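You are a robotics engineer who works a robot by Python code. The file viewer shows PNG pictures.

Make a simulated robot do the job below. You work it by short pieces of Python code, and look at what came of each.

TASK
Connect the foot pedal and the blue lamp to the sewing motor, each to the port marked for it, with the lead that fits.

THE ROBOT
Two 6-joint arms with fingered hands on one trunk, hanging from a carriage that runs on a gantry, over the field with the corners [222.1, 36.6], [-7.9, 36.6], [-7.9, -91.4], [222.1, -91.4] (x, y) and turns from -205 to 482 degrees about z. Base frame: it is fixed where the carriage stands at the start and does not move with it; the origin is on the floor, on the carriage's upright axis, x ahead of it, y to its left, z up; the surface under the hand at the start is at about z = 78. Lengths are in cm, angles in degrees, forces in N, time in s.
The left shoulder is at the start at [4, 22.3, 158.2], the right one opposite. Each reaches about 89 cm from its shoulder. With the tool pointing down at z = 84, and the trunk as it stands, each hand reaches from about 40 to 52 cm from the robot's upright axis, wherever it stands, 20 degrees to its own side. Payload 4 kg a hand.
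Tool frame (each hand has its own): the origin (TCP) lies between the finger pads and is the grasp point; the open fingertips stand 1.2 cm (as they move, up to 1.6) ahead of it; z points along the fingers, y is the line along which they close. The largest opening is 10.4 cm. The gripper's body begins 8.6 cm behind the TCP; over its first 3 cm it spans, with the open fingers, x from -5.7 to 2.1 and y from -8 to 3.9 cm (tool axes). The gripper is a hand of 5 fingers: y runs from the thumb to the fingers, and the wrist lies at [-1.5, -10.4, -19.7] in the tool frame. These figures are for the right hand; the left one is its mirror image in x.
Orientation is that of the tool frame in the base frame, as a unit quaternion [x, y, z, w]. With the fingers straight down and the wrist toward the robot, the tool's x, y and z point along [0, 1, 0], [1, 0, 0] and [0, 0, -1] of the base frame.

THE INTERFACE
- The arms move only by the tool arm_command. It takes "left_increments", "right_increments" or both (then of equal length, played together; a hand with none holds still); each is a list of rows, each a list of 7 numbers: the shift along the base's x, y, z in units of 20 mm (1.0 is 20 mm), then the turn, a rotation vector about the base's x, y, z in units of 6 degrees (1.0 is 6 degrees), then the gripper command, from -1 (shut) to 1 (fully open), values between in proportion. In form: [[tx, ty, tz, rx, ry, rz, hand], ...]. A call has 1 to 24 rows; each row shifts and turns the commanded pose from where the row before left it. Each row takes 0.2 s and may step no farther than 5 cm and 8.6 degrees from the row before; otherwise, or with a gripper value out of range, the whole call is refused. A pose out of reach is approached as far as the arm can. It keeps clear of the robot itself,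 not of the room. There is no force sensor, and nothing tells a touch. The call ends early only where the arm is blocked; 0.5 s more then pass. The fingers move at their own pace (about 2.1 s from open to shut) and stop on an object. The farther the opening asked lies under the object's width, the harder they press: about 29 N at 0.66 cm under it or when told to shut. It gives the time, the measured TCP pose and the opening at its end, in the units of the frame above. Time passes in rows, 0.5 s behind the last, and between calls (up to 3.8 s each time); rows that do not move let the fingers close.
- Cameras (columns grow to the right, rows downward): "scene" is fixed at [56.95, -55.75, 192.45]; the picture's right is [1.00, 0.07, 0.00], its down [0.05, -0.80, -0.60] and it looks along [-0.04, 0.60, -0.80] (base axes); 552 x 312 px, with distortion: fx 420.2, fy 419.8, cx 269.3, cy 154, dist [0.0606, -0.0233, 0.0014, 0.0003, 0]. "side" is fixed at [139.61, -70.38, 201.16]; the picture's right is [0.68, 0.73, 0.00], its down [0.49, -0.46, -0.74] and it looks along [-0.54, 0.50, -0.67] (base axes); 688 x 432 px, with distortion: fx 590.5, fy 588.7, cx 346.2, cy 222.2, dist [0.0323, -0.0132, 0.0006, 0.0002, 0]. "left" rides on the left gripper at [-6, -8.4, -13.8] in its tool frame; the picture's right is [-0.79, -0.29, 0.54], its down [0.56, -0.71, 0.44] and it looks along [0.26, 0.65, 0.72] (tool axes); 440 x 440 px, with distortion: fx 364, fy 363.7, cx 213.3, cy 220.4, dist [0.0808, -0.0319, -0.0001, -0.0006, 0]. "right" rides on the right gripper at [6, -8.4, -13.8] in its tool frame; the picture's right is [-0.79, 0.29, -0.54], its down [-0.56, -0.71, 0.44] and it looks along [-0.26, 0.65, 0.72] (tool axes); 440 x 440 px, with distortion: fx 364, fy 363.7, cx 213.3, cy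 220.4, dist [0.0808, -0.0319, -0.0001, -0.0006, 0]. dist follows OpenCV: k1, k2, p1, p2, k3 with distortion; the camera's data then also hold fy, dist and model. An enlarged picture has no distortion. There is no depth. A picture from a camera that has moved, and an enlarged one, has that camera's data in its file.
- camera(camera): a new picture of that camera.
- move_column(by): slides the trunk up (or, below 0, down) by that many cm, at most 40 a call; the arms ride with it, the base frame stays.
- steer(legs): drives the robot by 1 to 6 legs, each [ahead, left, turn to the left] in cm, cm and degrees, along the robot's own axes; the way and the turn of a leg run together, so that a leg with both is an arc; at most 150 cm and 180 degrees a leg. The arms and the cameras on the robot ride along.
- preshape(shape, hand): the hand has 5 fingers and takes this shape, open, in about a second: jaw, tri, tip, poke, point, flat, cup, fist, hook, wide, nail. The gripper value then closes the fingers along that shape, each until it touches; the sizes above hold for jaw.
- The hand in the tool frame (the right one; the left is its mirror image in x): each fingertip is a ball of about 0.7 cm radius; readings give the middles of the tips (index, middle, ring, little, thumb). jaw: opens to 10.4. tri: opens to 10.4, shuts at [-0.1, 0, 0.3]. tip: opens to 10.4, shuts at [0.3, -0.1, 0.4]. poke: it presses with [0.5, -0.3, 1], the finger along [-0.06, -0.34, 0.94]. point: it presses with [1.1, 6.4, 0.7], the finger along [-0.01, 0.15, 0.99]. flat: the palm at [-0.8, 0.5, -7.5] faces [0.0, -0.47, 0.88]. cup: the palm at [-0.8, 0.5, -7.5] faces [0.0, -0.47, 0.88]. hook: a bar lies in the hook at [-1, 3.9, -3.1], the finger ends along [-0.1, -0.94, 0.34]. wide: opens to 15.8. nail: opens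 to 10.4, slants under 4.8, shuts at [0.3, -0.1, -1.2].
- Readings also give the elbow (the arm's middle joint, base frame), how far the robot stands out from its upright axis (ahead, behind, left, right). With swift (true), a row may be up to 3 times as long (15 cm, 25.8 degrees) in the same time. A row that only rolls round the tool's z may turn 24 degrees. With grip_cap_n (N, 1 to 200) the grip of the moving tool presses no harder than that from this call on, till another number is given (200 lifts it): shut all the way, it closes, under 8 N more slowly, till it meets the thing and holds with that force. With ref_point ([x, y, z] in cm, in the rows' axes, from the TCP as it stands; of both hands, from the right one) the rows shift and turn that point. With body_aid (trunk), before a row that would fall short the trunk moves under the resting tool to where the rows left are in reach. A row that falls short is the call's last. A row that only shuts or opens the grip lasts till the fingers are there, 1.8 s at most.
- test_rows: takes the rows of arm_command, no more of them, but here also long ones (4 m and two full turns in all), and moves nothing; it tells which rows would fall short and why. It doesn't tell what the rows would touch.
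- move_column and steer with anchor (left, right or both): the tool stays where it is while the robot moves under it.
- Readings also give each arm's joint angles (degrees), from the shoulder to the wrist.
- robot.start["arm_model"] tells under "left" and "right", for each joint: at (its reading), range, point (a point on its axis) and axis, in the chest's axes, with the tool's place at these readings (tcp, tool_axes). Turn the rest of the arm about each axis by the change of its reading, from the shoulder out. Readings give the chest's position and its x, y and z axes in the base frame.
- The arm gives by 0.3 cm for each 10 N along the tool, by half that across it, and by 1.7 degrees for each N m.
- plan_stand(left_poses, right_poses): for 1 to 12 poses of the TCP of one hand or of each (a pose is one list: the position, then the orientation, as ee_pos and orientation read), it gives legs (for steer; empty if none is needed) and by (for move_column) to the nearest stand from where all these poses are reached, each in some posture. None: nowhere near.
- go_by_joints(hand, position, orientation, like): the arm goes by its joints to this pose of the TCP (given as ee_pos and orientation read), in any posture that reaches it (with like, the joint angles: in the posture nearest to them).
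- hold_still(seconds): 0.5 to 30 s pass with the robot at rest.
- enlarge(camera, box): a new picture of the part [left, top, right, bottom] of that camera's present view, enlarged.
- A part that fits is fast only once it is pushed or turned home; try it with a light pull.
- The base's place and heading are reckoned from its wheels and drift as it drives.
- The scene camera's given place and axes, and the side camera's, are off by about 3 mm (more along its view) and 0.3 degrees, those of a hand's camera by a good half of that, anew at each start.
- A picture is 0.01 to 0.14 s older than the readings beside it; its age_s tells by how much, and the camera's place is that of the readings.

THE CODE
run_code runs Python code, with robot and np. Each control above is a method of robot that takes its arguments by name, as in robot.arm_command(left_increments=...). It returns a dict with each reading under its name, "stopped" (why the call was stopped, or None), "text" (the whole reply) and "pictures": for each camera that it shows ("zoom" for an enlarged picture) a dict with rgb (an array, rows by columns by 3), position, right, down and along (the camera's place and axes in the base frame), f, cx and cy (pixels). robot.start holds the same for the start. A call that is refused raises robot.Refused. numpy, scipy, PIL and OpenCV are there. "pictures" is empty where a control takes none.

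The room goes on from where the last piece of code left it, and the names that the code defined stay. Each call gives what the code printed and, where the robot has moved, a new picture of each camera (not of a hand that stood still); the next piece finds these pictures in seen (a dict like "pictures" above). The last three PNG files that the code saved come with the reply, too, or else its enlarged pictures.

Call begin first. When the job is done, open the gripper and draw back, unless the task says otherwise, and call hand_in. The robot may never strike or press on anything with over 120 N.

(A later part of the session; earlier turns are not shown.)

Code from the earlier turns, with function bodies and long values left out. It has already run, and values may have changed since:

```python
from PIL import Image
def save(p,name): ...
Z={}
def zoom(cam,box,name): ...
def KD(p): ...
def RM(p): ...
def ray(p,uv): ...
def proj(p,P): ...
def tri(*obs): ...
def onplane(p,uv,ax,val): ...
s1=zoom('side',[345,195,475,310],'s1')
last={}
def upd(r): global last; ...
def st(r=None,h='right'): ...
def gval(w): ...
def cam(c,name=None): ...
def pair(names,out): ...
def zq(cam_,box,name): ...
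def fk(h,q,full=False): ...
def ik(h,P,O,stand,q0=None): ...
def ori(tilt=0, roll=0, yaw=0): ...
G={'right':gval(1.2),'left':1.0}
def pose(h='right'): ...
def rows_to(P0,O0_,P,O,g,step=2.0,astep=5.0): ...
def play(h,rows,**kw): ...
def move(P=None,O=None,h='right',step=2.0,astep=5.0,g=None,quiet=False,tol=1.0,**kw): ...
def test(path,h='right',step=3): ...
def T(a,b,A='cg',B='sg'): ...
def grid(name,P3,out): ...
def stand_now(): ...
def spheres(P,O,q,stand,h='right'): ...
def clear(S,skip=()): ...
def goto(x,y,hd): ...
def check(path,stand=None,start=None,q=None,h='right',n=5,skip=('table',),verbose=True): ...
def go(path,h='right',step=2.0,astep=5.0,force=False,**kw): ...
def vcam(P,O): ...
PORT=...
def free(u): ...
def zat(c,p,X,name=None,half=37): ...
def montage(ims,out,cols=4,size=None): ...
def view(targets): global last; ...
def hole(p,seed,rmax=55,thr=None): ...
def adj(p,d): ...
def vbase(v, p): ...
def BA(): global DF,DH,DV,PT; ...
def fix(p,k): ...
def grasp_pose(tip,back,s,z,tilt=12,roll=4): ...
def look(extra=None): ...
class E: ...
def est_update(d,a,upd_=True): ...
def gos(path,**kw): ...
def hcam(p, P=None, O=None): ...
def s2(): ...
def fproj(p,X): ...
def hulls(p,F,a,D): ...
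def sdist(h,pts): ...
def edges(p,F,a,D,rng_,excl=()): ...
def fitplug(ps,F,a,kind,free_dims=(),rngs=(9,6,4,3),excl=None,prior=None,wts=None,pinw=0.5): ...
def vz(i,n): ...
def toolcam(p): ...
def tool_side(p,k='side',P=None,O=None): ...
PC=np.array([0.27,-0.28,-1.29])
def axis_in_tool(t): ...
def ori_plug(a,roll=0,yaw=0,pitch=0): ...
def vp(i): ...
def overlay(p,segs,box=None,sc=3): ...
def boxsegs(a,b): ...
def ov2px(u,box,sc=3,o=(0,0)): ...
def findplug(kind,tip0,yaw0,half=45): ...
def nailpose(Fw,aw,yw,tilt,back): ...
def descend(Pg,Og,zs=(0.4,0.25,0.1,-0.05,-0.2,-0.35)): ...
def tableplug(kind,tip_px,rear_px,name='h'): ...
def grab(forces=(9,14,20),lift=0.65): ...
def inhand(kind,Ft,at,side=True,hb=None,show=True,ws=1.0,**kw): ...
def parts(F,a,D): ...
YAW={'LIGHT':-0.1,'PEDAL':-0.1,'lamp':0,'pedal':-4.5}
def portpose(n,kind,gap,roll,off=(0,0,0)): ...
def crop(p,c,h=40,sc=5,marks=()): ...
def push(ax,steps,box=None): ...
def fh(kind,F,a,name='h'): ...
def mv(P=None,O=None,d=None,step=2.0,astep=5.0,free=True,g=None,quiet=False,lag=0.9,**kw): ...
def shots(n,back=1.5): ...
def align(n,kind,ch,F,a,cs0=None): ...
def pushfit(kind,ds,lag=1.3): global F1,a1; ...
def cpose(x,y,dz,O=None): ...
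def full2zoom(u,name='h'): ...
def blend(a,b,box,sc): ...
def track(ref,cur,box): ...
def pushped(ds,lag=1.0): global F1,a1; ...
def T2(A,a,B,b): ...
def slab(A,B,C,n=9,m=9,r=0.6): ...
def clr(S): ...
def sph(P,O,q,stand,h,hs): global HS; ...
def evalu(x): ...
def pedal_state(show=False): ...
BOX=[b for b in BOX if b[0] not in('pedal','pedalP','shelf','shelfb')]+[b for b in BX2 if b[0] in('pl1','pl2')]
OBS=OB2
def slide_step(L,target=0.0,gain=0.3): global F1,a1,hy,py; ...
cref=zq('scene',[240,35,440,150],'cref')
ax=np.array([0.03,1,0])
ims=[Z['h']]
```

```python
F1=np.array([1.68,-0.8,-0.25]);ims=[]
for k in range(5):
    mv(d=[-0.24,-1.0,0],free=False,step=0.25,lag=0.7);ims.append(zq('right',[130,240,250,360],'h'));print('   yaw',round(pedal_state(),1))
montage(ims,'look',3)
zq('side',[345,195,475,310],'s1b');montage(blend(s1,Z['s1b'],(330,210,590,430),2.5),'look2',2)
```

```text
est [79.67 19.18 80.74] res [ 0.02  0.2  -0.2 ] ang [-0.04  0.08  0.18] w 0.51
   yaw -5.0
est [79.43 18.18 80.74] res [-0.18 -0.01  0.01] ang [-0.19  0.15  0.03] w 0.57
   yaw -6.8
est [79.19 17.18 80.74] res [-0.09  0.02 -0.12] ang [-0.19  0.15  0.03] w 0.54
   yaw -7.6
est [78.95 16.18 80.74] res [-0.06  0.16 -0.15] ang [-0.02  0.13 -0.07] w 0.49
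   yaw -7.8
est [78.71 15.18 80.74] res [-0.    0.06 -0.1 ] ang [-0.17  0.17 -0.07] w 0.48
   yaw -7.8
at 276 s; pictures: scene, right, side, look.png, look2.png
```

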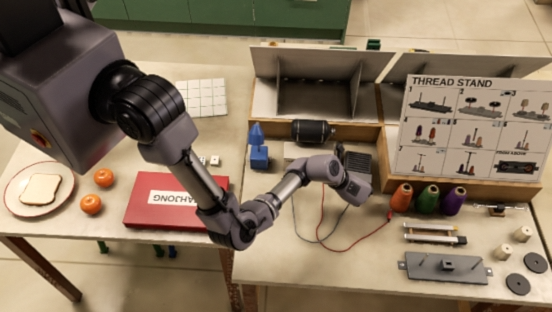

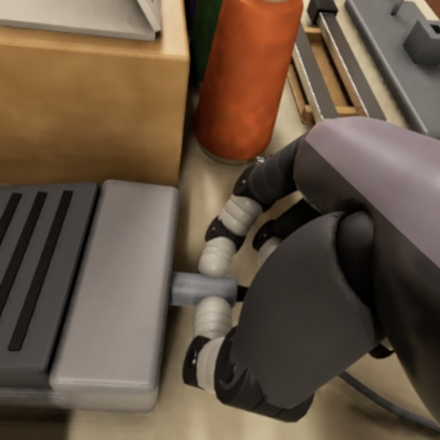

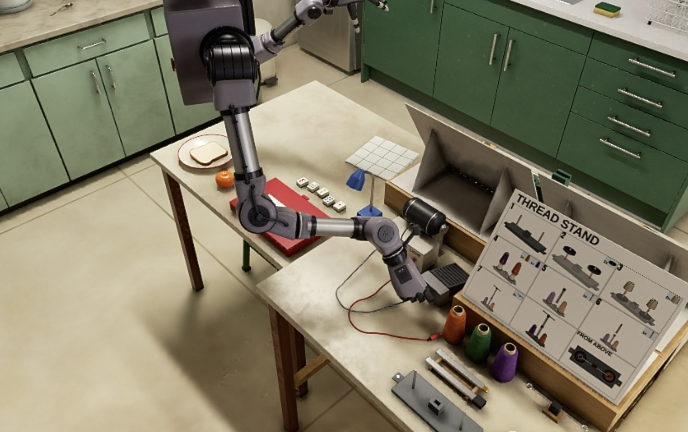

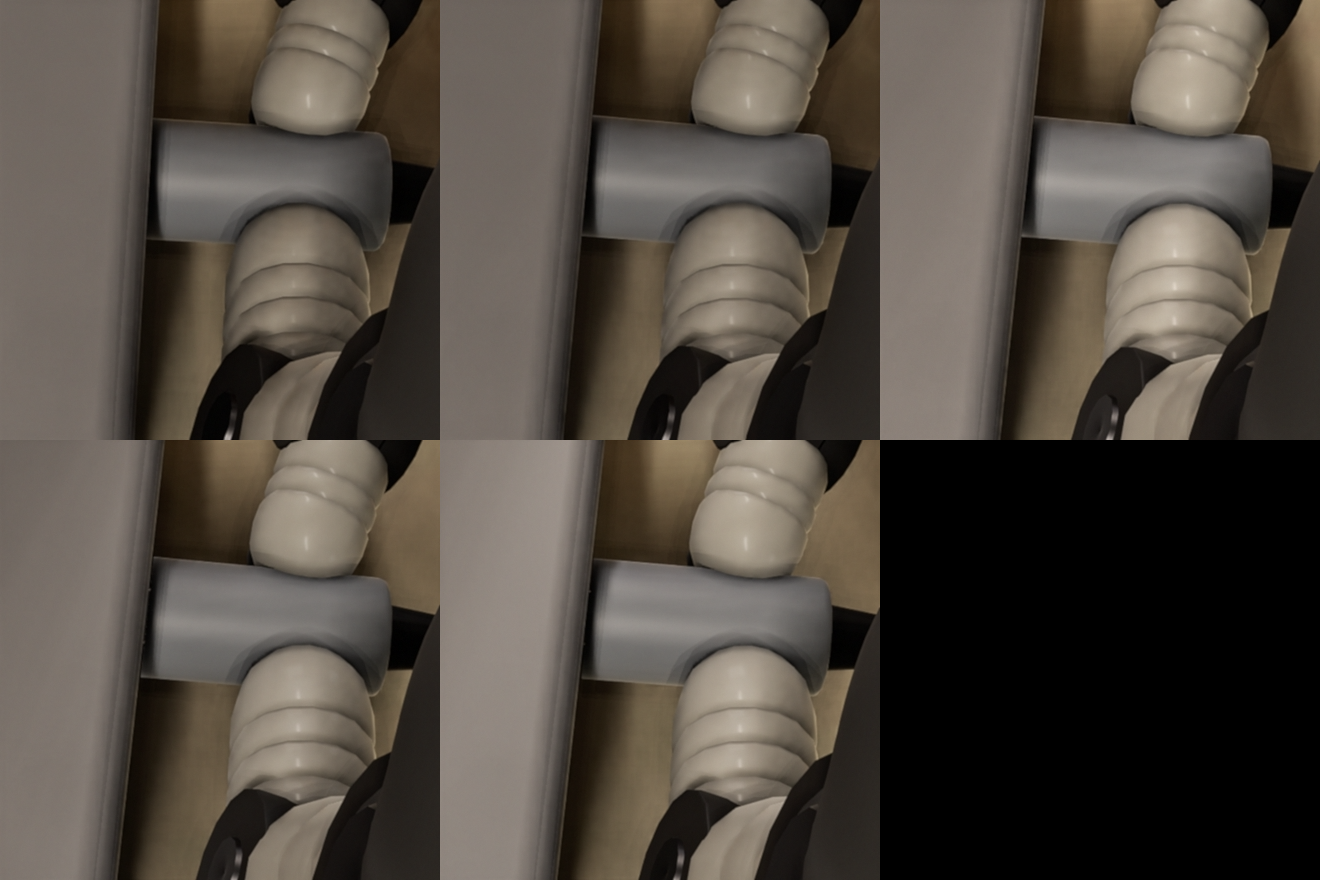

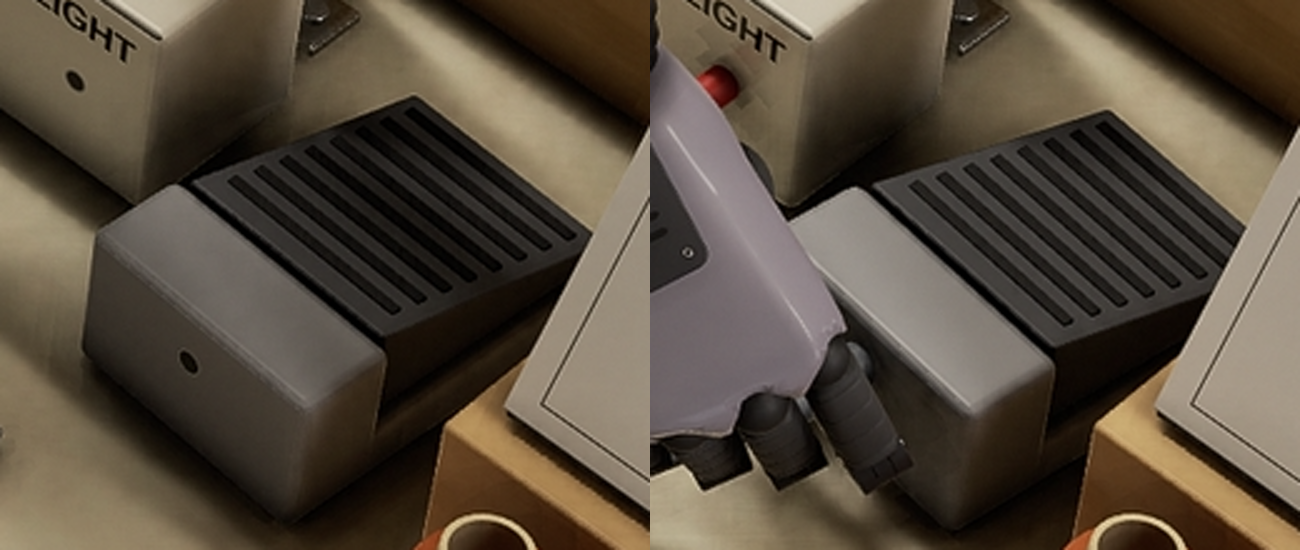

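```python
mv(d=[0,0.15,0],free=False)
mv(g=gval(2.3),free=False);mv(free=False);zq('right',[130,240,250,360],'h0')
BOX+=[('pedal',np.array([74.6,16.4,78]),np.array([83.2,20.5,84.1])),('pedalP',np.array([75.2,20,78]),np.array([84.5,30.6,83.8]))]
path=[(E.P+[0,-0.6,2.5],E.O),(E.P+[0,-3,6],E.O),(np.array([74,6,88.]),ori_plug(axis_in_tool(30),-10,5))]
check(path);gos(path,step=1,astep=4)
zq('side',[405,270,465,310],'a');zat('right',hcam(cam('right')),np.array([78.6,15.8,81.7]),'h',40);pair(['h0','h','a'],'look')
zq('scene',[262,160,432,270],'b');zq('side',[395,295,475,355],'c');pair(['b','c'],'look2')
```

```text
est [78.71 15.33 80.74] res [-0.   -0.08 -0.12] ang [-0.17  0.17 -0.07] w 0.51
est [78.71 15.33 80.74] res [-0.01 -0.09 -0.11] ang [-0.04  0.11  0.03] w 2.43
est [78.71 15.33 80.74] res [-0.01 -0.09 -0.1 ] ang [-0.04  0.11  0.03] w 2.39
[78.71 14.73 83.24] q [ -7.  29.   0.  87.  -5. -59. 106.] e 0.0 margin 50 minq2 27 min|q6| 56 [('pedal', (-0.2, 14)), ('pedalP', (3.4, 14)), ('pl2', (4.7, 8))]
[78.71 12.33 86.74] q [-14.  37.   0.  96.  -0. -63. 110.] e 0.0 margin 48 minq2 31 min|q6| 60 [('pedal', (2.2, 14)), ('pl2', (5.1, 8)), ('pedalP', (5.1, 14))]
[74.  6. 88.] q [-47.  68.   0. 106.  13. -37. 136.] e 0.0 margin 19 minq2 41 min|q6| 37 [('pedal', (6.7, 15)), ('cone', (8.2, 8)), ('pl2', (8.3, 15))]
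every row is in reach
est [78.62 14.77 83.25] res [-0.15  0.06  0.02] ang [-0.17  0.17 -0.07] w 2.39
est [78.67 12.28 86.74] res [-0.1  -0.11 -0.01] ang [-0.02  0.13 -0.07] w 2.39
est [74.04  5.94 87.94] res [ 0.05 -0.09 -0.09] ang [ 0.21 -0.21  0.11] w 2.39
at 283 s; pictures: scene, right, side, look.png, look2.png
```

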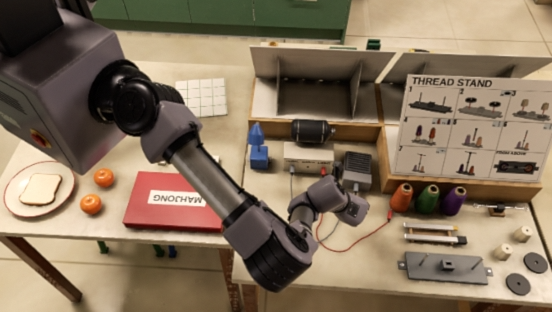

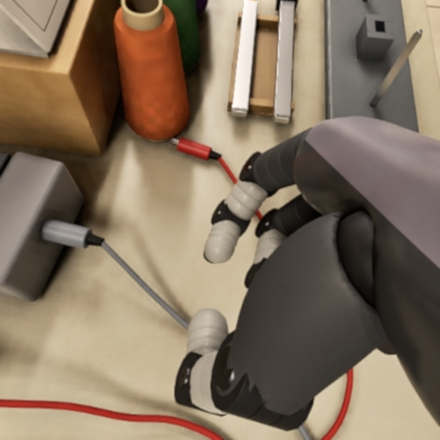

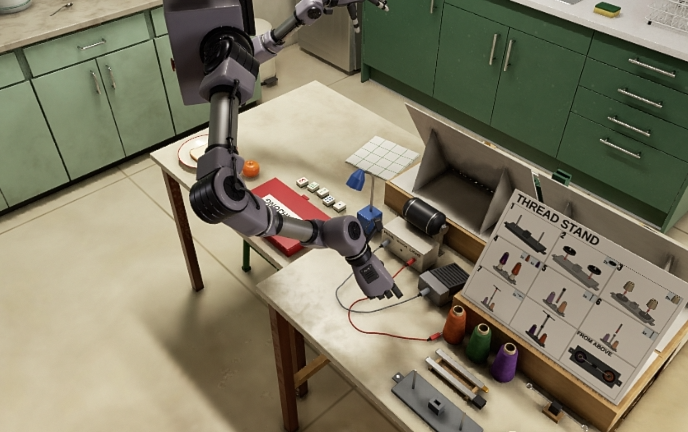

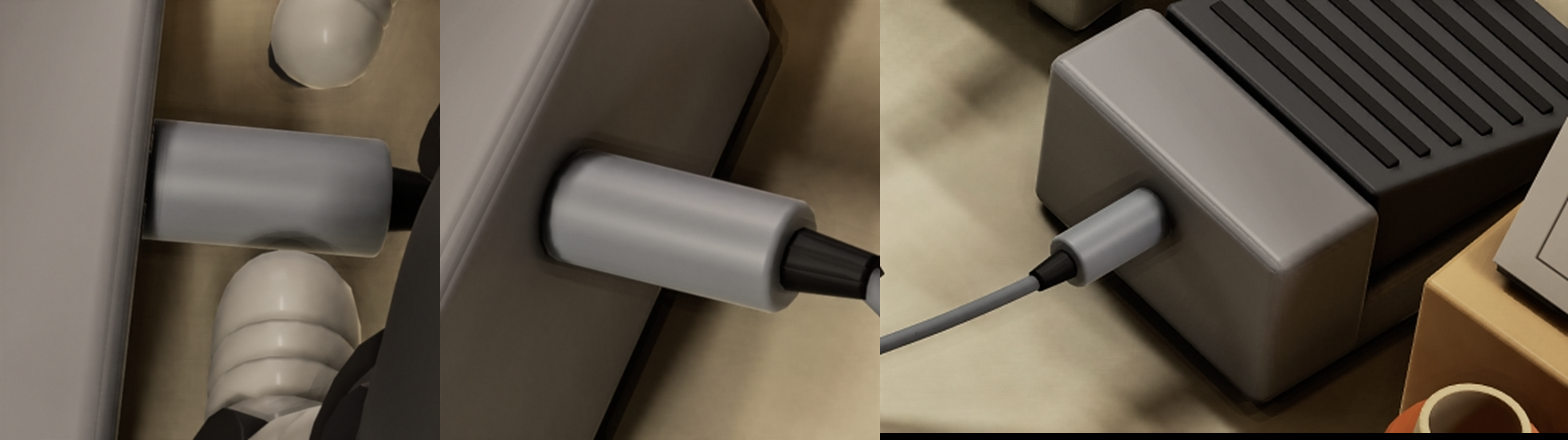

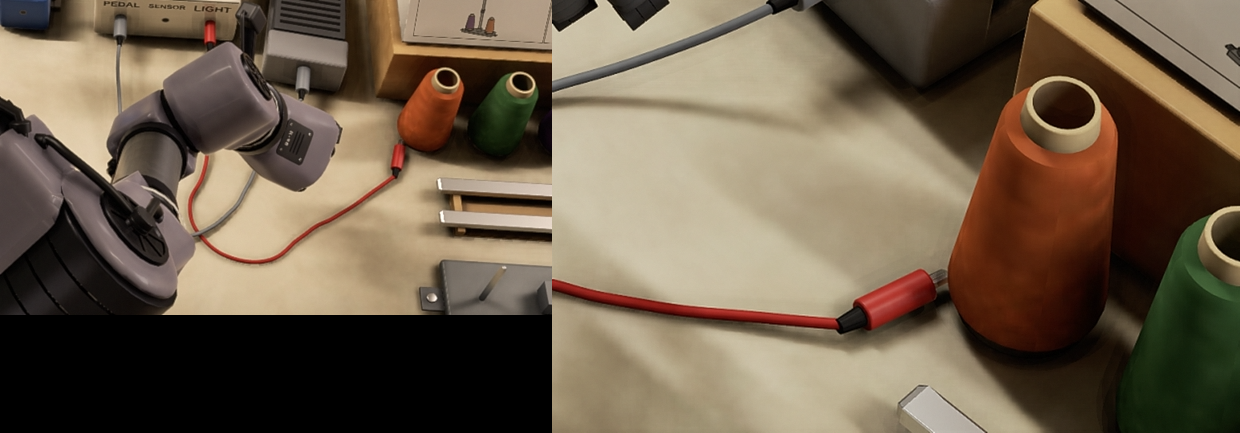

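```python
pc=fix(Z['c'],'side');pb=fix(Z['b'],'scene');ph=hcam(seen['right'])
print('clamp corner',tri((pc,(922-552,386)),(pb,(441,179)),(ph,(246,118))))
print('clamp corner2',tri((pc,(899-552,403)),(pb,(438,190)),(ph,(233,116))))
print('bar2',tri((pb,(440,215)),(ph,(283,123))))
print('cone top',tri((pc,(1061-552,104)),(pb,(446,76)),(ph,(143,4))))
zat('right',hcam(cam('right')),np.array([88,8,78.66]),'h',40);save(Z['h'],'look.png')
```

```text
clamp corner (array([92.05,  4.89, 80.16]), array([0.44, 0.42, 0.84]))
clamp corner2 (array([92.06,  4.93, 79.14]), array([0.33, 0.43, 0.48]))
bar2 (array([91.7 ,  1.17, 79.81]), array([0.2, 0.2]))
cone top (array([91.47, 11.98, 89.08]), array([0.05, 0.14, 0.08]))
at 283 s; pictures: look.png
```

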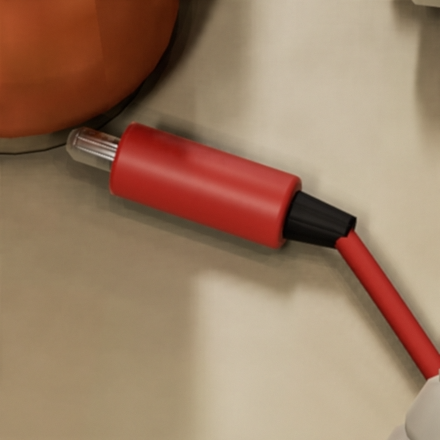

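```python
Fw,aw,yw,ims=tableplug('r',(68,141),(290,216))
OBS=[o for o in OBS if o[0]!='cone']+[('cone',np.array([91.45,12.1,z]),r) for z,r in((80,3.1),(82,2.9),(84,2.6),(86,2.3),(88,1.7))]
BOX+=[('clamp',np.array([91.6,-0.5,78]),np.array([106,5.3,80.3]))]
for tilt in (20,26):
  for dy in (0,-8,8):
    Pg,Og=nailpose(Fw,aw,yw+dy,tilt,1.95)
    q,e,m=ik('right',Pg,Og,stand_now(),last['right_joint angles']);S=spheres(Pg,Og,q,stand_now())
    S[8]=(S[8][0]+Og@[0,0.5,0],S[8][1]);S[15]=(S[15][0]+Og@[0,0.8,0],S[15][1])
    print(tilt,dy,Pg,np.round(q),round(e,2),clear(S,('table',)),S[8][0],S[9][0],S[10][0])
```

```text
F [88.98  9.73 78.65] a [0.24 0.97 0.  ] tip [89.2  10.62 78.65] med 0.03 {}
yaw -14.203315494061979
20 0 [88.75  7.89 77.47] [  7.  32.   0.  53.  -4. -45. 104.] 0.0 {'clamp': (-0.5, 8), 'cone': (1.9, 15), 'card': (5.4, 0)} [92.48  5.28 80.79] [90.75  3.82 80.92] [89.21  2.57 80.28]
20 -8 [88.76  7.86 77.47] [  9.  31.   0.  51.  -7. -50. 111.] 0.0 {'clamp': (-0.5, 8), 'cone': (2.2, 15), 'card': (4.3, 0)} [92.09  4.75 80.79] [90.17  3.55 80.92] [88.47  2.52 80.28]
20 8 [88.74  7.93 77.47] [  5.  34.   0.  54.   1. -40.  95.] 0.0 {'clamp': (-0.3, 9), 'cone': (1.4, 15), 'pl2': (6.4, 14)} [92.8   5.86 80.79] [91.29  4.18 80.92] [89.93  2.72 80.28]
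26 0 [88.79  8.03 77.49] [  4.  33.   0.  54.  -2. -39. 108.] 0.0 {'clamp': (-0.6, 8), 'cone': (1.9, 15), 'pl2': (6.0, 14)} [92.43  5.09 80.62] [90.7   3.63 80.55] [89.18  2.44 79.76]
26 -8 [88.81  7.99 77.49] [  6.  32.   0.  53.  -6. -45. 116.] 0.0 {'clamp': (-0.6, 8), 'cone': (2.3, 15), 'pl2': (5.5, 14)} [92.01  4.57 80.62] [90.09  3.36 80.55] [88.42  2.4  79.76]
26 8 [88.76  8.07 77.49] [  3.  35.   0.  55.   5. -35.  98.] 0.0 {'clamp': (-0.5, 9), 'cone': (1.5, 15), 'pl2': (6.6, 14)} [92.78  5.66 80.62] [91.27  3.97 80.55] [89.92  2.59 79.76]
at 283 s; pictures: none, as the robot has not moved
```

```python
pts=[onplane(ph,u,2,78.35) for u in [(222,160),(236,182),(260,215)]];print(pts)
pts2=[onplane(pc,(u[0]-552,u[1]),2,78.3) for u in [(835,325),(760,320),(700,315),(620,300),(556,287)]];print(pts2)
d=pts[1]-pts[2];cy=-np.degrees(np.arctan2(d[0],d[1]));print(cy)
C=pts[1]+(pts[2]-pts[1])*0.35;Oc=ori_plug(axis_in_tool(15),0,-32)
G['right']=gval(1.8)
path=[(np.array([80,3,85.]),ori_plug(axis_in_tool(20),0,-15)),cpose(C[0],C[1],2,Oc)]
check(path+[cpose(C[0],C[1],0,Oc),cpose(C[0]-4.5,C[1]-2,0.1,Oc)]);gos(path,step=1.2,astep=4)
zq('right',[100,170,300,370],'h');save(Z['h'],'look.png')
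```

```text
[array([88.04,  5.92, 78.35]), array([86.02,  4.54, 78.35]), array([83.21,  2.37, 78.35])]
[array([87.72,  6.24, 78.3 ]), array([85.78,  4.47, 78.3 ]), array([84.19,  3.09, 78.3 ]), array([81.82,  1.51, 78.3 ]), array([79.88,  0.26, 78.3 ])]
-52.302711314301526
[80.  3. 85.] q [-24.  45.   0.  95.   3. -63. 123.] e 0.0 margin 24 minq2 45 min|q6| 44 [('clamp', (10.6, 15)), ('cone', (10.7, 15)), ('pedal', (11.6, 14))]
[85.23  3.66 79.46] q [  0.  33.   0.  67.  -5. -68. 118.] e 0.0 margin 47 minq2 33 min|q6| 65 [('clamp', (3.7, 8)), ('card', (7.0, 0)), ('cone', (7.1, 14))]
[85.23  3.66 77.46] q [  2.  31.   0.  61.  -7. -64. 119.] e 0.0 margin 48 minq2 31 min|q6| 64 [('clamp', (2.9, 8)), ('card', (6.9, 0)), ('cone', (6.9, 14))]
[80.73  1.66 77.56] q [ -8.  31.   0.  74.  -6. -69. 124.] e 0.0 margin 46 minq2 31 min|q6| 65 [('clamp', (3.8, 8)), ('cone', (7.8, 15)), ('card', (7.9, 0))]
every row is in reach
est [80.07  3.15 85.09] res [0.09 0.19 0.12] ang [-0.09 -0.22  0.05] w 1.67
est [85.24  3.5  79.43] res [ 0.01 -0.21 -0.04] ang [ 0.18 -0.05 -0.11] w 1.67
at 287 s; pictures: scene, right, side, look.png
```

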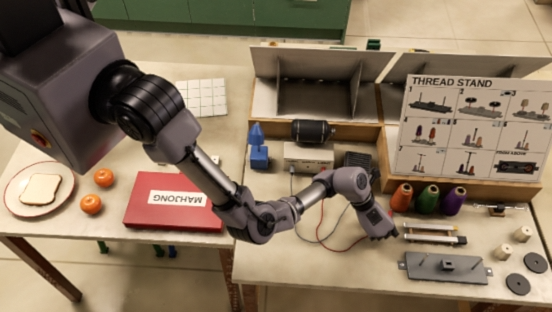

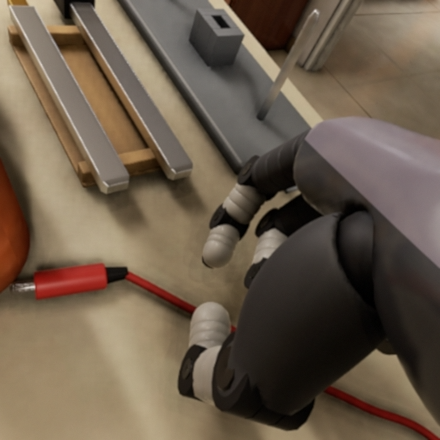

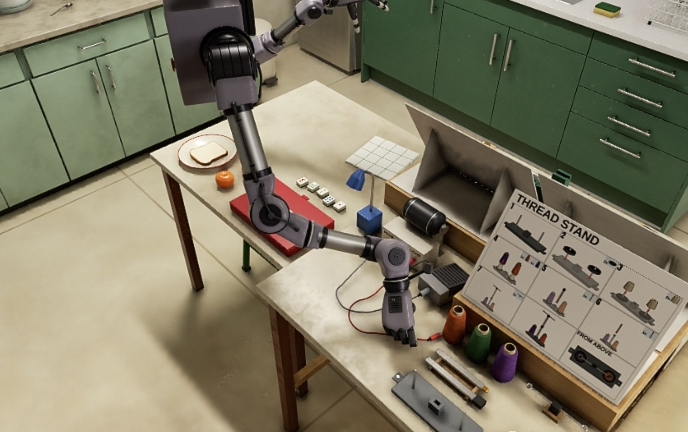

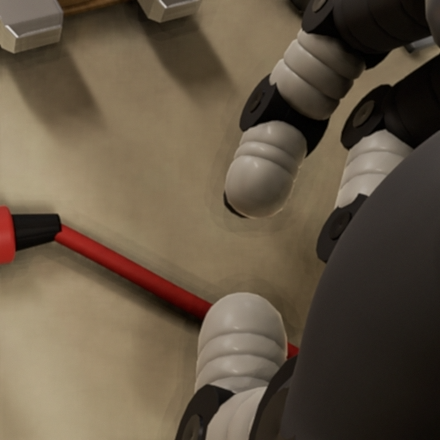

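```python
ph=hcam(Z['h']);A=onplane(ph,(62,234),2,78.3);B=onplane(ph,(205,312),2,78.3);u=(B-A)/np.linalg.norm(B-A)
C2=A+u*((C-A)@u);print(C,C2)
P,O=cpose(C2[0],C2[1],0,Oc)
mv(P+[0,0,0.5],O,step=0.8);descend(P,O,(0.15,0.0))
ims=[zq('right',[100,170,300,370],'h')]
mv(g=-1,free=False,grip_cap_n=5);mv(free=False);s2();ims.append(zq('right',[100,170,300,370],'h'))
mv(d=[-0.6,-1.0,0.25],free=False,step=0.4);ims.append(zq('right',[0,130,260,390],'h'));s2()
montage(ims,'look',3)
```

```text
[85.03  3.78 78.35] [84.96  3.88 78.3 ]
est [85.2   3.76 77.93] res [ 0.08  0.01 -0.07] ang [ 0.32 -0.14  0.04] w 1.67
est [85.16  3.76 77.61] res [-0.11 -0.02 -0.04] ang [-0.16  0.19 -0.01] w 1.67
   w 1.67 [0.75, 1.54, -1.2] [0.04, -1.7, -1.31]
est [85.16  3.76 77.46] res [ 0.07 -0.   -0.03] ang [-0.16  0.19 -0.01] w 1.67
   w 1.67 [0.75, 1.54, -1.2] [0.04, -1.7, -1.31]
est [85.16  3.76 77.46] res [-0.05  0.1   0.13] ang [-0.16  0.19 -0.01] w 0.0
est [85.16  3.76 77.46] res [-0.06  0.11  0.14] ang [-0.16  0.19 -0.01] w 0.0
   w 0.0 [0.62, 0.46, -1.08] [-0.04, -0.82, -1.25]
est [84.56  2.76 77.71] res [-0.1   0.04  0.06] ang [-0.16  0.19 -0.01] w 0.0
   w 0.0 [0.62, 0.46, -1.08] [-0.04, -0.82, -1.25]
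at 293 s; pictures: scene, right, side, look.png
```

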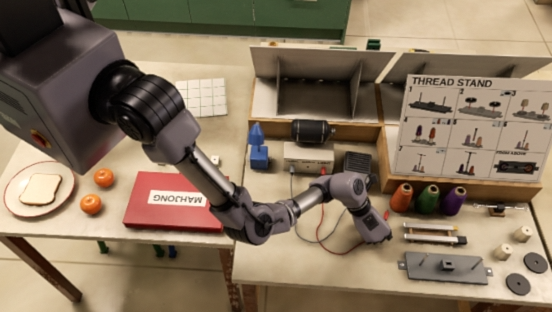

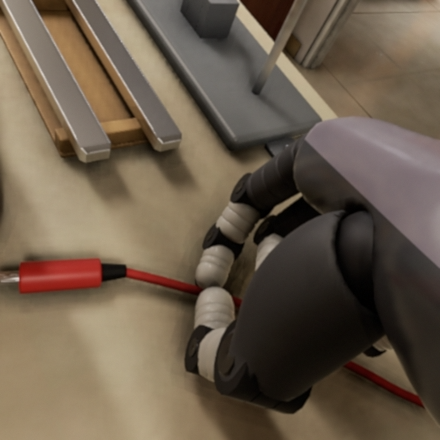

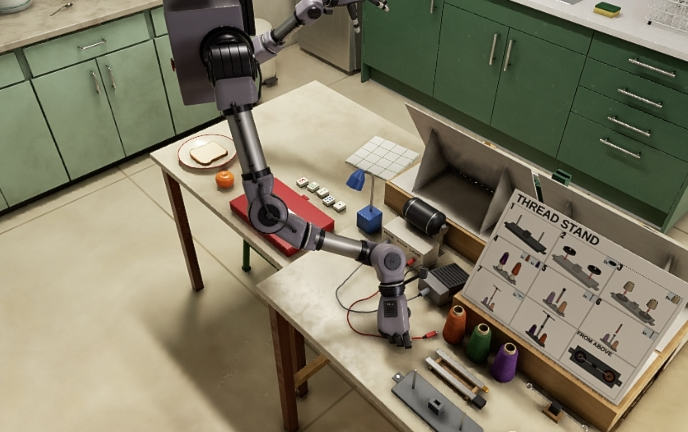

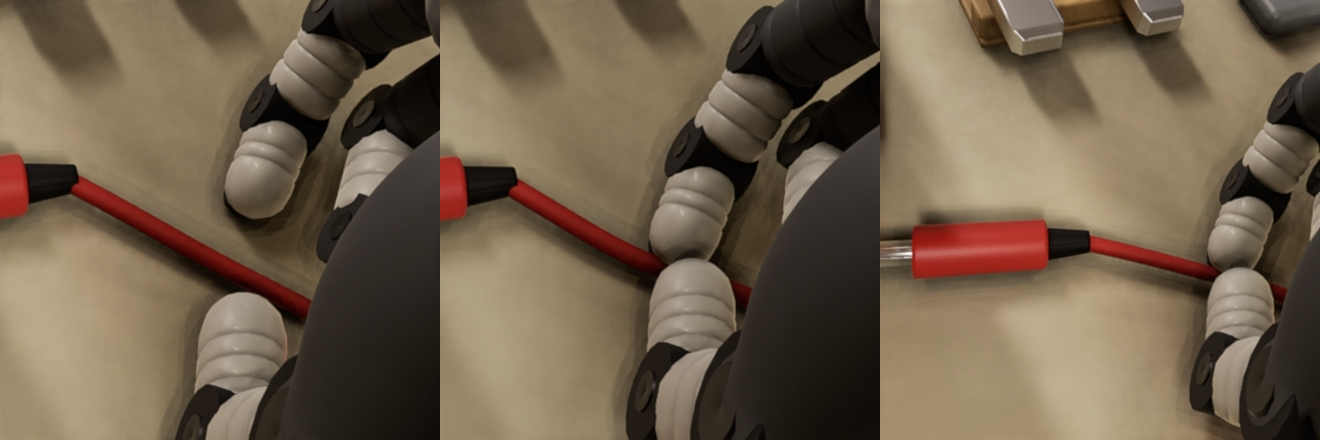

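```python
mv(d=[-3.0,-2.8,0],free=False,step=0.5)
mv(d=[0,0,-0.15],free=False)
mv(g=gval(2.4),free=False)
mv(d=[0,0,2.3],step=1.0)
mv(E.P+[1.5,2.5,0],ori_plug(axis_in_tool(24),0,-25),step=1.2)
zq('right',[40,190,240,390],'h');save(Z['h'],'look.png')
```

```text
est [81.56 -0.04 77.71] res [-0.02 -0.04  0.09] ang [-0.18  0.18  0.1 ] w 0.0
est [81.56 -0.04 77.56] res [0.1  0.02 0.12] ang [-0.27  0.15 -0.02] w 0.0
est [81.56 -0.04 77.56] res [0.1  0.03 0.13] ang [-0.27  0.15 -0.02] w 2.32
est [81.56 -0.03 79.89] res [-0.    0.02  0.07] ang [-0.03  0.1   0.14] w 2.34
est [83.08  2.44 79.9 ] res [ 0.03 -0.05  0.01] ang [-0.23  0.23 -0.06] w 2.35
at 298 s; pictures: scene, right, side, look.png
```

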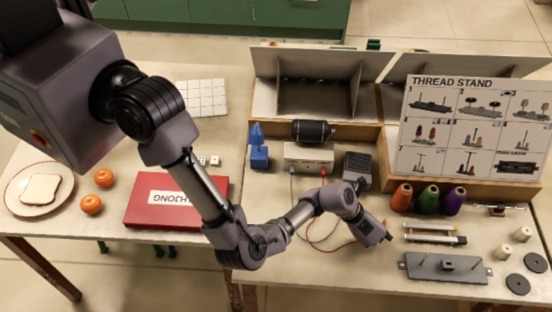

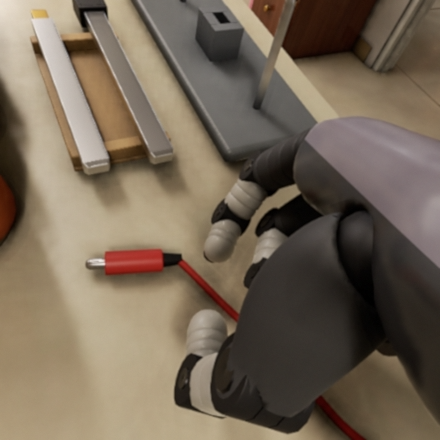

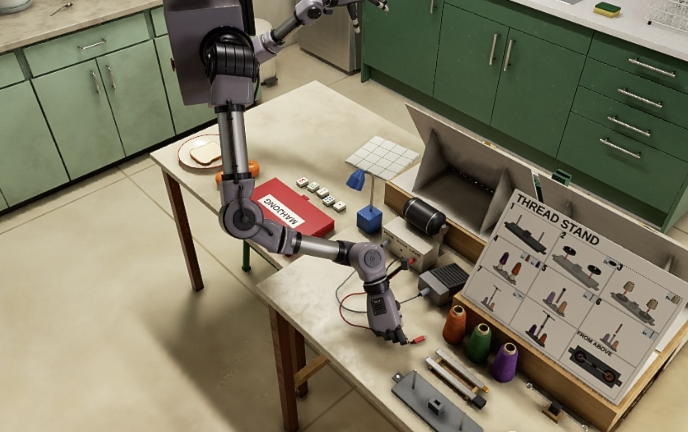

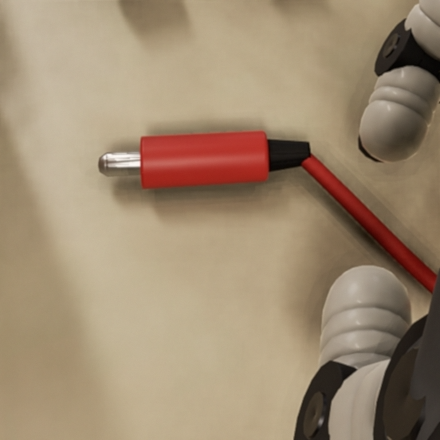

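```python
Fw,aw,yw,ims=tableplug('r',(99,165),(267,157))
Pg,Og=nailpose(Fw,aw,yw,26,2.0);print(Pg)
path=[(Pg+[0,0,1.8],Og),(Pg+[0,0,0.6],Og)];check(path+[(Pg,Og)]);gos(path,step=1,astep=3)
zq('right',[110,195,270,355],'h');save(Z['h'],'look.png')
```

```text
F [86.88  6.16 78.65] a [0.28 0.96 0.  ] tip [87.13  7.04 78.65] med 0.03 {}
yaw -16.0729560353024
[86.62  4.41 77.49]
[86.62  4.41 79.29] q [ -8.  38.   0.  68.   0. -45. 115.] e 0.0 margin 48 minq2 37 min|q6| 45 [('clamp', (1.9, 8)), ('cone', (5.5, 15)), ('pedal', (9.9, 14))]
[86.62  4.41 78.09] q [ -7.  36.   0.  65.  -1. -43. 115.] e 0.0 margin 57 minq2 36 min|q6| 43 [('clamp', (1.1, 8)), ('cone', (5.5, 15)), ('pedal', (9.9, 14))]
[86.62  4.41 77.49] q [ -6.  35.   0.  63.  -2. -42. 115.] e 0.0 margin 57 minq2 35 min|q6| 42 [('clamp', (0.9, 8)), ('cone', (5.5, 15)), ('pedal', (9.9, 14))]
every row is in reach
est [86.64  4.32 79.27] res [ 0.04 -0.17 -0.04] ang [ 0.12 -0.03 -0.03] w 2.35
est [86.62  4.47 78.1 ] res [0.   0.17 0.04] ang [ 0.14 -0.01 -0.13] w 2.35
at 301 s; pictures: scene, right, side, look.png
```

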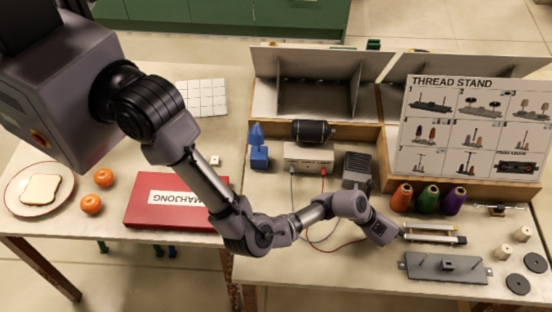

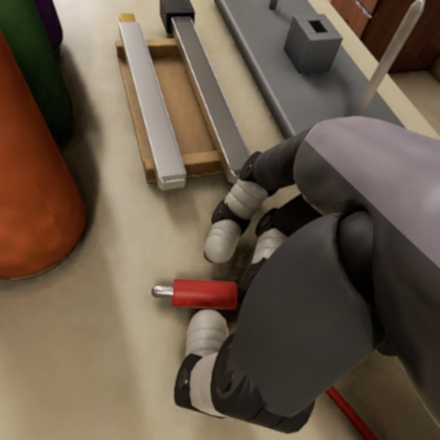

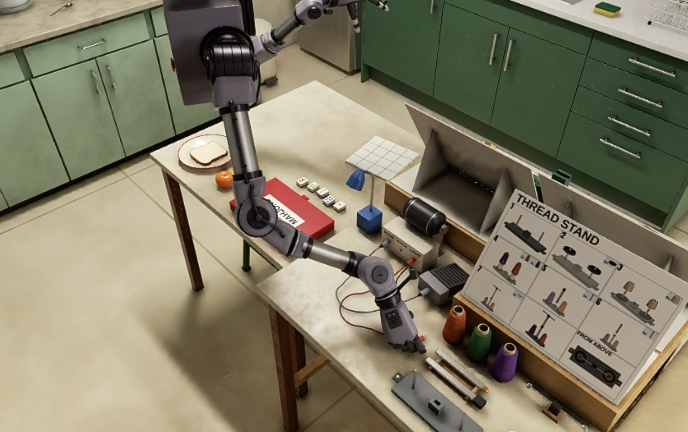

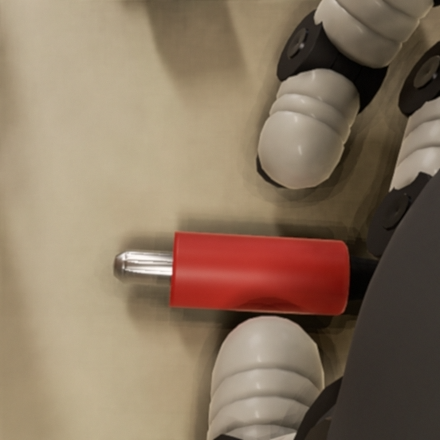

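```python
descend(Pg+[-0.12,0,0],Og,(0.25,0.05,-0.07))
HB=[135,222,255,342]
grab((9,13))
```

```text
est [86.5   4.41 77.74] res [-0.04  0.04  0.01] ang [ 0.14 -0.01 -0.13] w 2.35
   w 2.35 [0.78, 1.84, -1.21] [0.0, -1.97, -1.31]
est [86.5   4.41 77.54] res [-0.03  0.01  0.06] ang [ 0.07  0.11 -0.17] w 2.35
   w 2.35 [0.78, 1.84, -1.21] [0.0, -1.97, -1.31]
est [86.5   4.41 77.42] res [-0.01  0.01  0.16] ang [ 0.09 -0.16 -0.17] w 2.37
   w 2.37 [0.78, 1.84, -1.21] [0.0, -1.97, -1.31]
est [86.5   4.41 77.42] res [-0.03  0.03  0.14] ang [ 0.19 -0.11 -0.15] w 1.56
   w 1.56 [0.6, 1.19, -1.21] [0.1, -1.41, -1.24]
est [86.5   4.41 77.42] res [-0.02  0.03  0.14] ang [ 0.19 -0.11 -0.15] w 0.88
   w 0.88 [0.66, 0.91, -1.22] [0.08, -1.29, -1.42]
est [86.5   4.41 78.07] res [-0.14  0.08  0.03] ang [ 0.04 -0.06 -0.15] w 0.78
   w 0.78 [0.69, 0.85, -1.21] [0.09, -1.42, -1.25]
est [86.5   4.41 78.07] res [-0.14  0.08  0.03] ang [ 0.14 -0.01 -0.13] w 0.66
est [86.5   4.41 78.07] res [-0.14  0.08  0.03] ang [ 0.14 -0.01 -0.13] w 0.64
   w 0.64 [0.7, 0.85, -1.13] [-0.03, -1.33, -1.28]
est [86.5   4.41 78.07] res [-0.14  0.08  0.03] ang [ 0.14 -0.01 -0.13] w 0.65
est [86.5   4.41 78.07] res [-0.14  0.08  0.03] ang [ 0.14 -0.01 -0.13] w 0.65
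   w 0.65 [0.69, 0.82, -1.23] [-0.03, -1.33, -1.28]
at 306 s; pictures: scene, right, side, look.png
```

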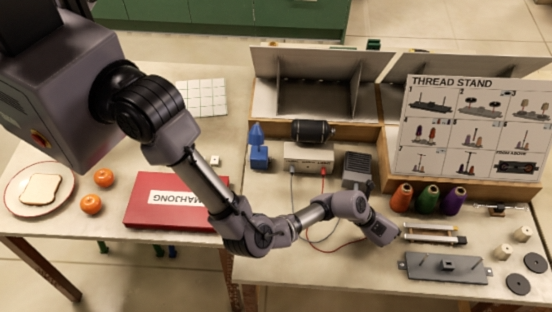

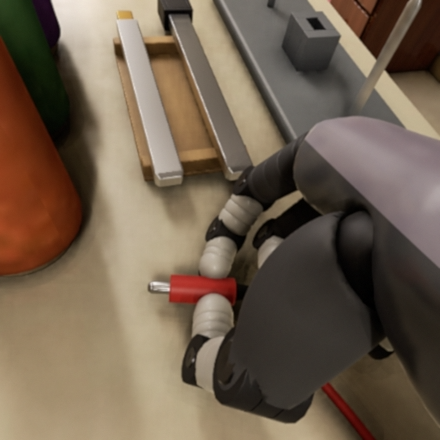

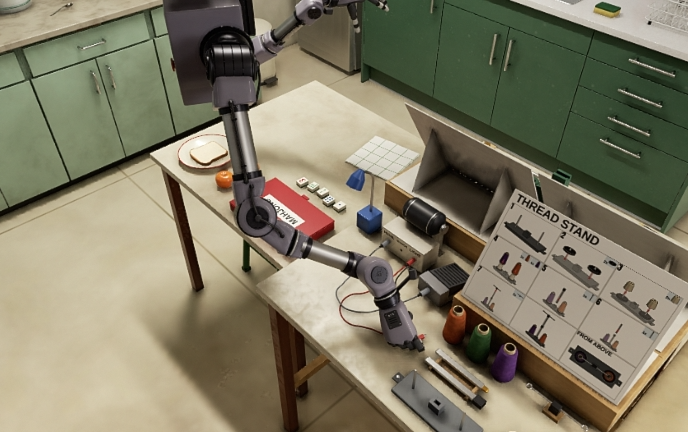

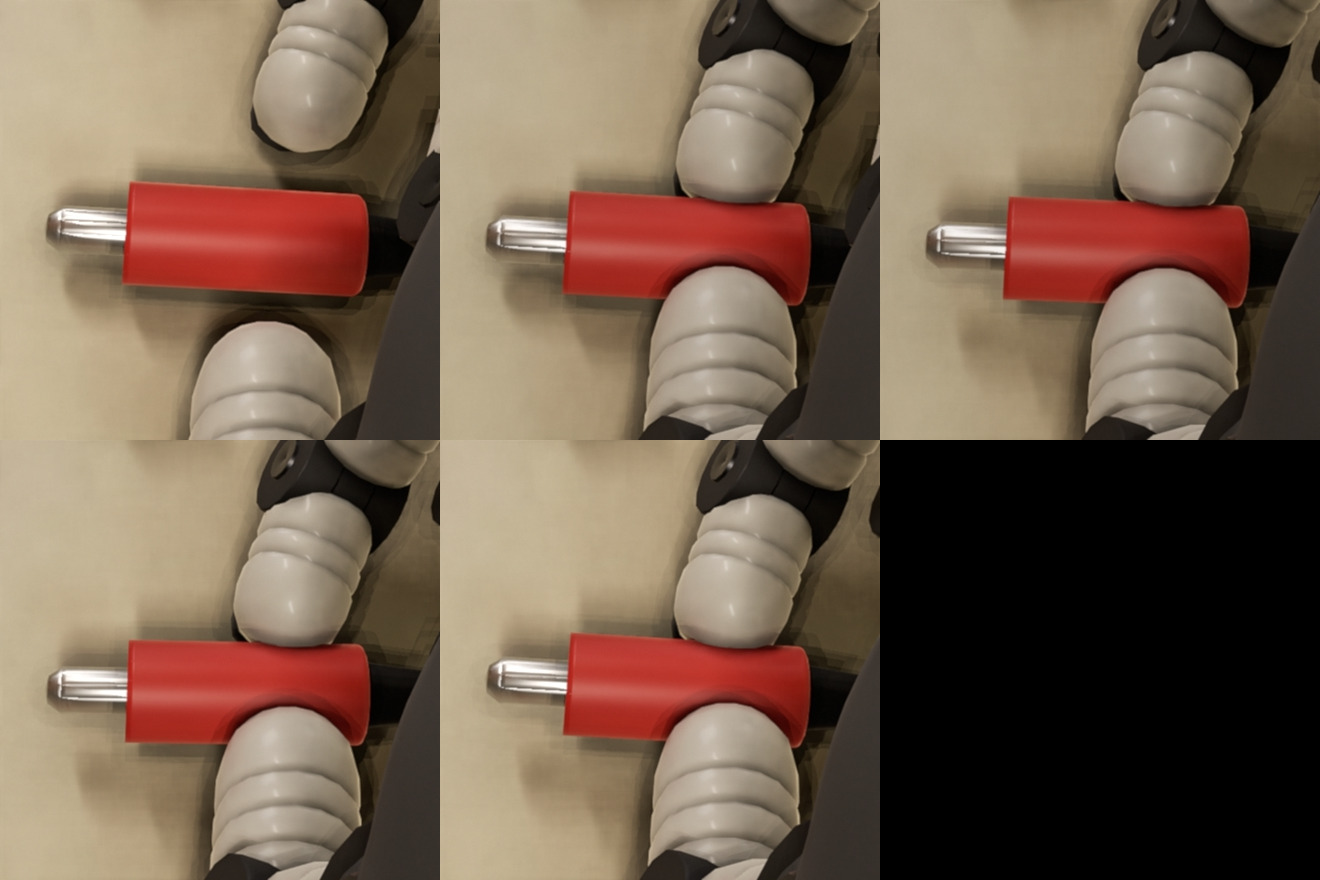

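```python
at=axis_in_tool(25);p=toolcam(Z['h']);o,d=ray(p,(127,245));Ft=PC+at*1.95+[0,0,0.15];Ft=o+d*((Ft-o)@d)
Ft,at,_=fitplug([p],Ft,at,'r',pinw=0.3)
for stand in [stand_now(),(2,6,62,136),(0,9,58,136),(2,10,55,134),(4,8,66,136)]:
    for rl in (-5,5,12):
        P,O=portpose('lamp','r',-1.2,rl);q,e,m=ik('right',P,O,stand,[-10,20,0,100,0,-60,80]);print(np.round(stand),rl,np.round(q),round(e,1),round(m),clear(spheres(P,O,q,stand),('table',)))
```

```text
F [ 1.85 -0.8  -0.2 ] a [ 0.85 -0.29  0.44] tip [ 2.63 -1.07  0.21] med 0.24 {}
[ 10.   2.  62. 136.] -5 [-23. -17.   0. 104. -42. -56.  95.] 0.0 6 {'lbase': (0.7, 14), 'lamp': (1.7, 0), 'mbox': (4.0, 8)}
[ 10.   2.  62. 136.] 5 [-25. -19.   0.  99. -59. -47. 107.] 0.0 4 {'lbase': (0.9, 14), 'lamp': (3.3, 3), 'mbox': (4.3, 8)}
[ 10.   2.  62. 136.] 12 [-26. -19.   0.  95. -73. -44. 119.] 0.0 4 {'lbase': (1.0, 14), 'lamp': (4.4, 3), 'mahj': (4.6, 4)}
[  2   6  62 136] -5 [-23.   0.   0. 107. -26. -61.  98.] 0.0 23 {'lbase': (0.7, 14), 'lamp': (1.7, 0), 'mbox': (4.0, 8)}
[  2   6  62 136] 5 [-25.  -3.   0. 102. -43. -52. 106.] 0.0 20 {'lbase': (0.9, 14), 'lamp': (3.3, 3), 'mbox': (4.3, 8)}
[  2   6  62 136] 12 [-26.  -4.   0.  98. -56. -47. 116.] 0.0 19 {'lbase': (1.0, 14), 'lamp': (4.4, 3), 'mahj': (4.6, 4)}
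[  0   9  58 136] -5 [-22.   3.   0. 107. -22. -60.  94.] 0.0 26 {'lbase': (0.7, 14), 'lamp': (1.7, 0), 'mbox': (4.0, 8)}
[  0   9  58 136] 5 [-24.  -0.   0. 102. -38. -50. 102.] 0.0 23 {'lbase': (0.9, 14), 'lamp': (3.3, 3), 'mbox': (4.3, 8)}
[  0   9  58 136] 12 [-25.  -1.   0.  98. -52. -44. 112.] 0.0 22 {'lbase': (1.0, 14), 'lamp': (4.4, 3), 'mahj': (4.6, 4)}
[  2  10  55 134] -5 [-23.  -2.   0. 112. -24. -62.  88.] 0.0 21 {'lbase': (0.7, 14), 'lamp': (1.7, 0), 'mbox': (4.0, 8)}
[  2  10  55 134] 5 [-26.  -5.   0. 107. -39. -50.  95.] 0.0 18 {'lbase': (0.9, 14), 'lamp': (3.3, 3), 'mbox': (4.3, 8)}
[  2  10  55 134] 12 [-27.  -6.   0. 103. -52. -43. 105.] 0.0 17 {'lbase': (1.0, 14), 'lamp': (4.4, 3), 'mahj': (4.6, 4)}
[  4   8  66 136] -5 [-31.   2.   0. 111. -27. -59. 105.] 0.0 25 {'lbase': (0.7, 14), 'lamp': (1.7, 0), 'mbox': (4.0, 8)}
[  4   8  66 136] 5 [-32.  -2.   0. 106. -45. -51. 113.] 0.0 21 {'lbase': (0.9, 14), 'lamp': (3.3, 3), 'mbox': (4.3, 8)}
[  4   8  66 136] 12 [-33.  -3.   0. 101. -58. -48. 123.] 0.0 20 {'lbase': (1.0, 14), 'lamp': (4.4, 3), 'mahj': (4.6, 4)}
at 306 s; pictures: none, as the robot has not moved
```

```python
import inspect
print(E.P,E.O,Ft,at,PORT,YAW,G)
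print(stand_now())
print(OBS); print(BOX)
print(last['text'])
```

```text
[86.5   4.41 78.07] [[ 0.53  0.83  0.16]
 [ 0.73 -0.55  0.41]
 [ 0.43 -0.1  -0.9 ]] [ 1.85 -0.8  -0.2 ] [ 0.85 -0.29  0.44] {'PEDAL': array([58.57, 22.49, 81.74]), 'SENSOR': array([63.57, 22.49, 81.72]), 'LIGHT': array([68.56, 22.47, 81.7 ]), 'lamp': array([47.57, 22.52, 81.75]), 'pedal': array([78.73, 16.65, 81.7 ])} {'LIGHT': -0.1, 'PEDAL': -0.1, 'lamp': 0, 'pedal': -2.3} {'right': -1, 'left': 1.0}
(9.94, 1.78, np.float64(61.882014554650794), 136.11)
[('lamp', array([47.75, 19.45, 98.2 ]), 2.7), ('lamp', array([ 47.85,  20.95, 100.3 ]), 2.0), ('lamp', array([ 47.85,  23.75, 101.  ]), 1.0), ('lamp', array([47.75, 25.75, 99.  ]), 0.8), ('lamp', array([47.75, 26.05, 95.  ]), 0.8), ('lamp', array([47.75, 26.05, 91.  ]), 0.8), ('lamp', array([47.75, 26.05, 87.  ]), 0.8), ('redplug', array([68.56, 22.  , 81.65]), 0.65), ('redplug', array([68.56, 21.  , 81.65]), 0.65), ('redplug', array([68.56, 20.  , 81.65]), 0.65), ('redplug', array([68.56, 19.  , 81.65]), 0.65), ('greyplug', array([58.57, 22.  , 81.67]), 0.75), ('greyplug', array([58.57, 21.  , 81.67]), 0.75), ('greyplug', array([58.57, 20.  , 81.67]), 0.75), ('greyplug', array([58.57, 19.  , 81.67]), 0.75), ('motor', array([61.5, 30.5, 89.6]), 4.1), ('motor', array([64. , 30.5, 89.6]), 4.1), ('motor', array([66.5, 30.5, 89.6]), 4.1), ('motor', array([70.3, 31. , 89.3]), 2.0), ('cone', array([91.45, 12.1 , 80.  ]), 3.1), ('cone', array([91.45, 12.1 , 82.  ]), 2.9), ('cone', array([91.45, 12.1 , 84.  ]), 2.6), ('cone', array([91.45, 12.1 , 86.  ]), 2.3), ('cone', array([91.45, 12.1 , 88.  ]), 1.7)]
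[('lbase', array([44.95, 22.45, 78.  ]), array([50.65, 28.75, 84.8 ])), ('card', array([88.45, 17.75, 86.  ]), array([129.45,  50.75,  95.  ])), ('card2', array([88.45, 22.75, 95.  ]), array([129.45,  50.75, 114.  ])), ('table', array([-30.55, -39.25,  -1.  ]), array([149.45,  60.75,  78.2 ])), ('mahj', array([ 9.45, -5.25, 69.  ]), array([40.45, 14.75, 82.  ])), ('mbox', array([55.55, 22.49, 78.  ]), array([71.5 , 29.  , 85.75])), ('pl1', array([43.3, 36.4, 78. ]), array([130. ,  60. ,  87.4])), ('pl2', array([87.2, 15.7, 78. ]), array([130. ,  37. ,  87.2])), ('pedal', array([74.6, 16.4, 78. ]), array([83.2, 20.5, 84.1])), ('pedalP', array([75.2, 20. , 78. ]), array([84.5, 30.6, 83.8])), ('clamp', array([91.6, -0.5, 78. ]), array([106. ,   5.3,  80.3]))]
clock: 306.4
left_ee_pos: [5.18, 66.93, 118.03]
left_orientation: [0.23, 0.925, 0.293, 0.073]
left_gripper_width: 10.39
left_shape: jaw
left_fingertips: [[-1.08, 5.74, 0.29], [1.08, 5.94, 0.48], [3.15, 5.85, 0.02], [5.48, 5.41, -1.72], [-0.09, -5.97, 0.18]]
left_joint angles: [9.1, 29.5, 0.0, 130.2, 14.2, -64.7, 20.7]
left_elbow: [-18.94, 30.81, 106.91]
right_ee_pos: [86.36, 4.49, 78.1]
right_orientation: [0.863, 0.451, 0.171, -0.149]
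right_gripper_width: 0.65
right_shape: nail
right_fingertips: [[0.69, 0.82, -1.23], [-1.08, -0.22, -5.81], [-2.65, -0.52, -6.46], [-4.3, -0.84, -6.99], [-0.03, -1.33, -1.28]]
right_joint angles: [-7.0, 36.1, 0.0, 65.8, -1.2, -43.0, 115.7]
right_elbow: [48.85, -14.97, 108.35]
right joints allow a turn about the tool's z of: [80.0, -30.0]
trunk travel left (down, up): [-53.3, 26.7]
robot x, y, heading: [10.31, 1.89, 62.0]
stands out: [61.0, 9.4, 46.6, 71.6]
chest position: [9.94, 1.78, 136.11]
chest axes: [[0.4713, 0.882, 0.0], [-0.882, 0.4713, 0.0], [0.0, 0.0, 1.0]]
at 306 s; pictures: none, as the robot has not moved
```

```python
zq('side',[280,170,500,330],'s');zq('scene',[200,110,400,220],'c');
pair(['s'],'a');pair(['c'],'b')
p=robot.camera(camera='right')['pictures']['right'];Image.fromarray(np.asarray(p['rgb']).astype(np.uint8)).save('h.png')
```

```text
at 306 s; pictures: a.png, b.png, h.png
```

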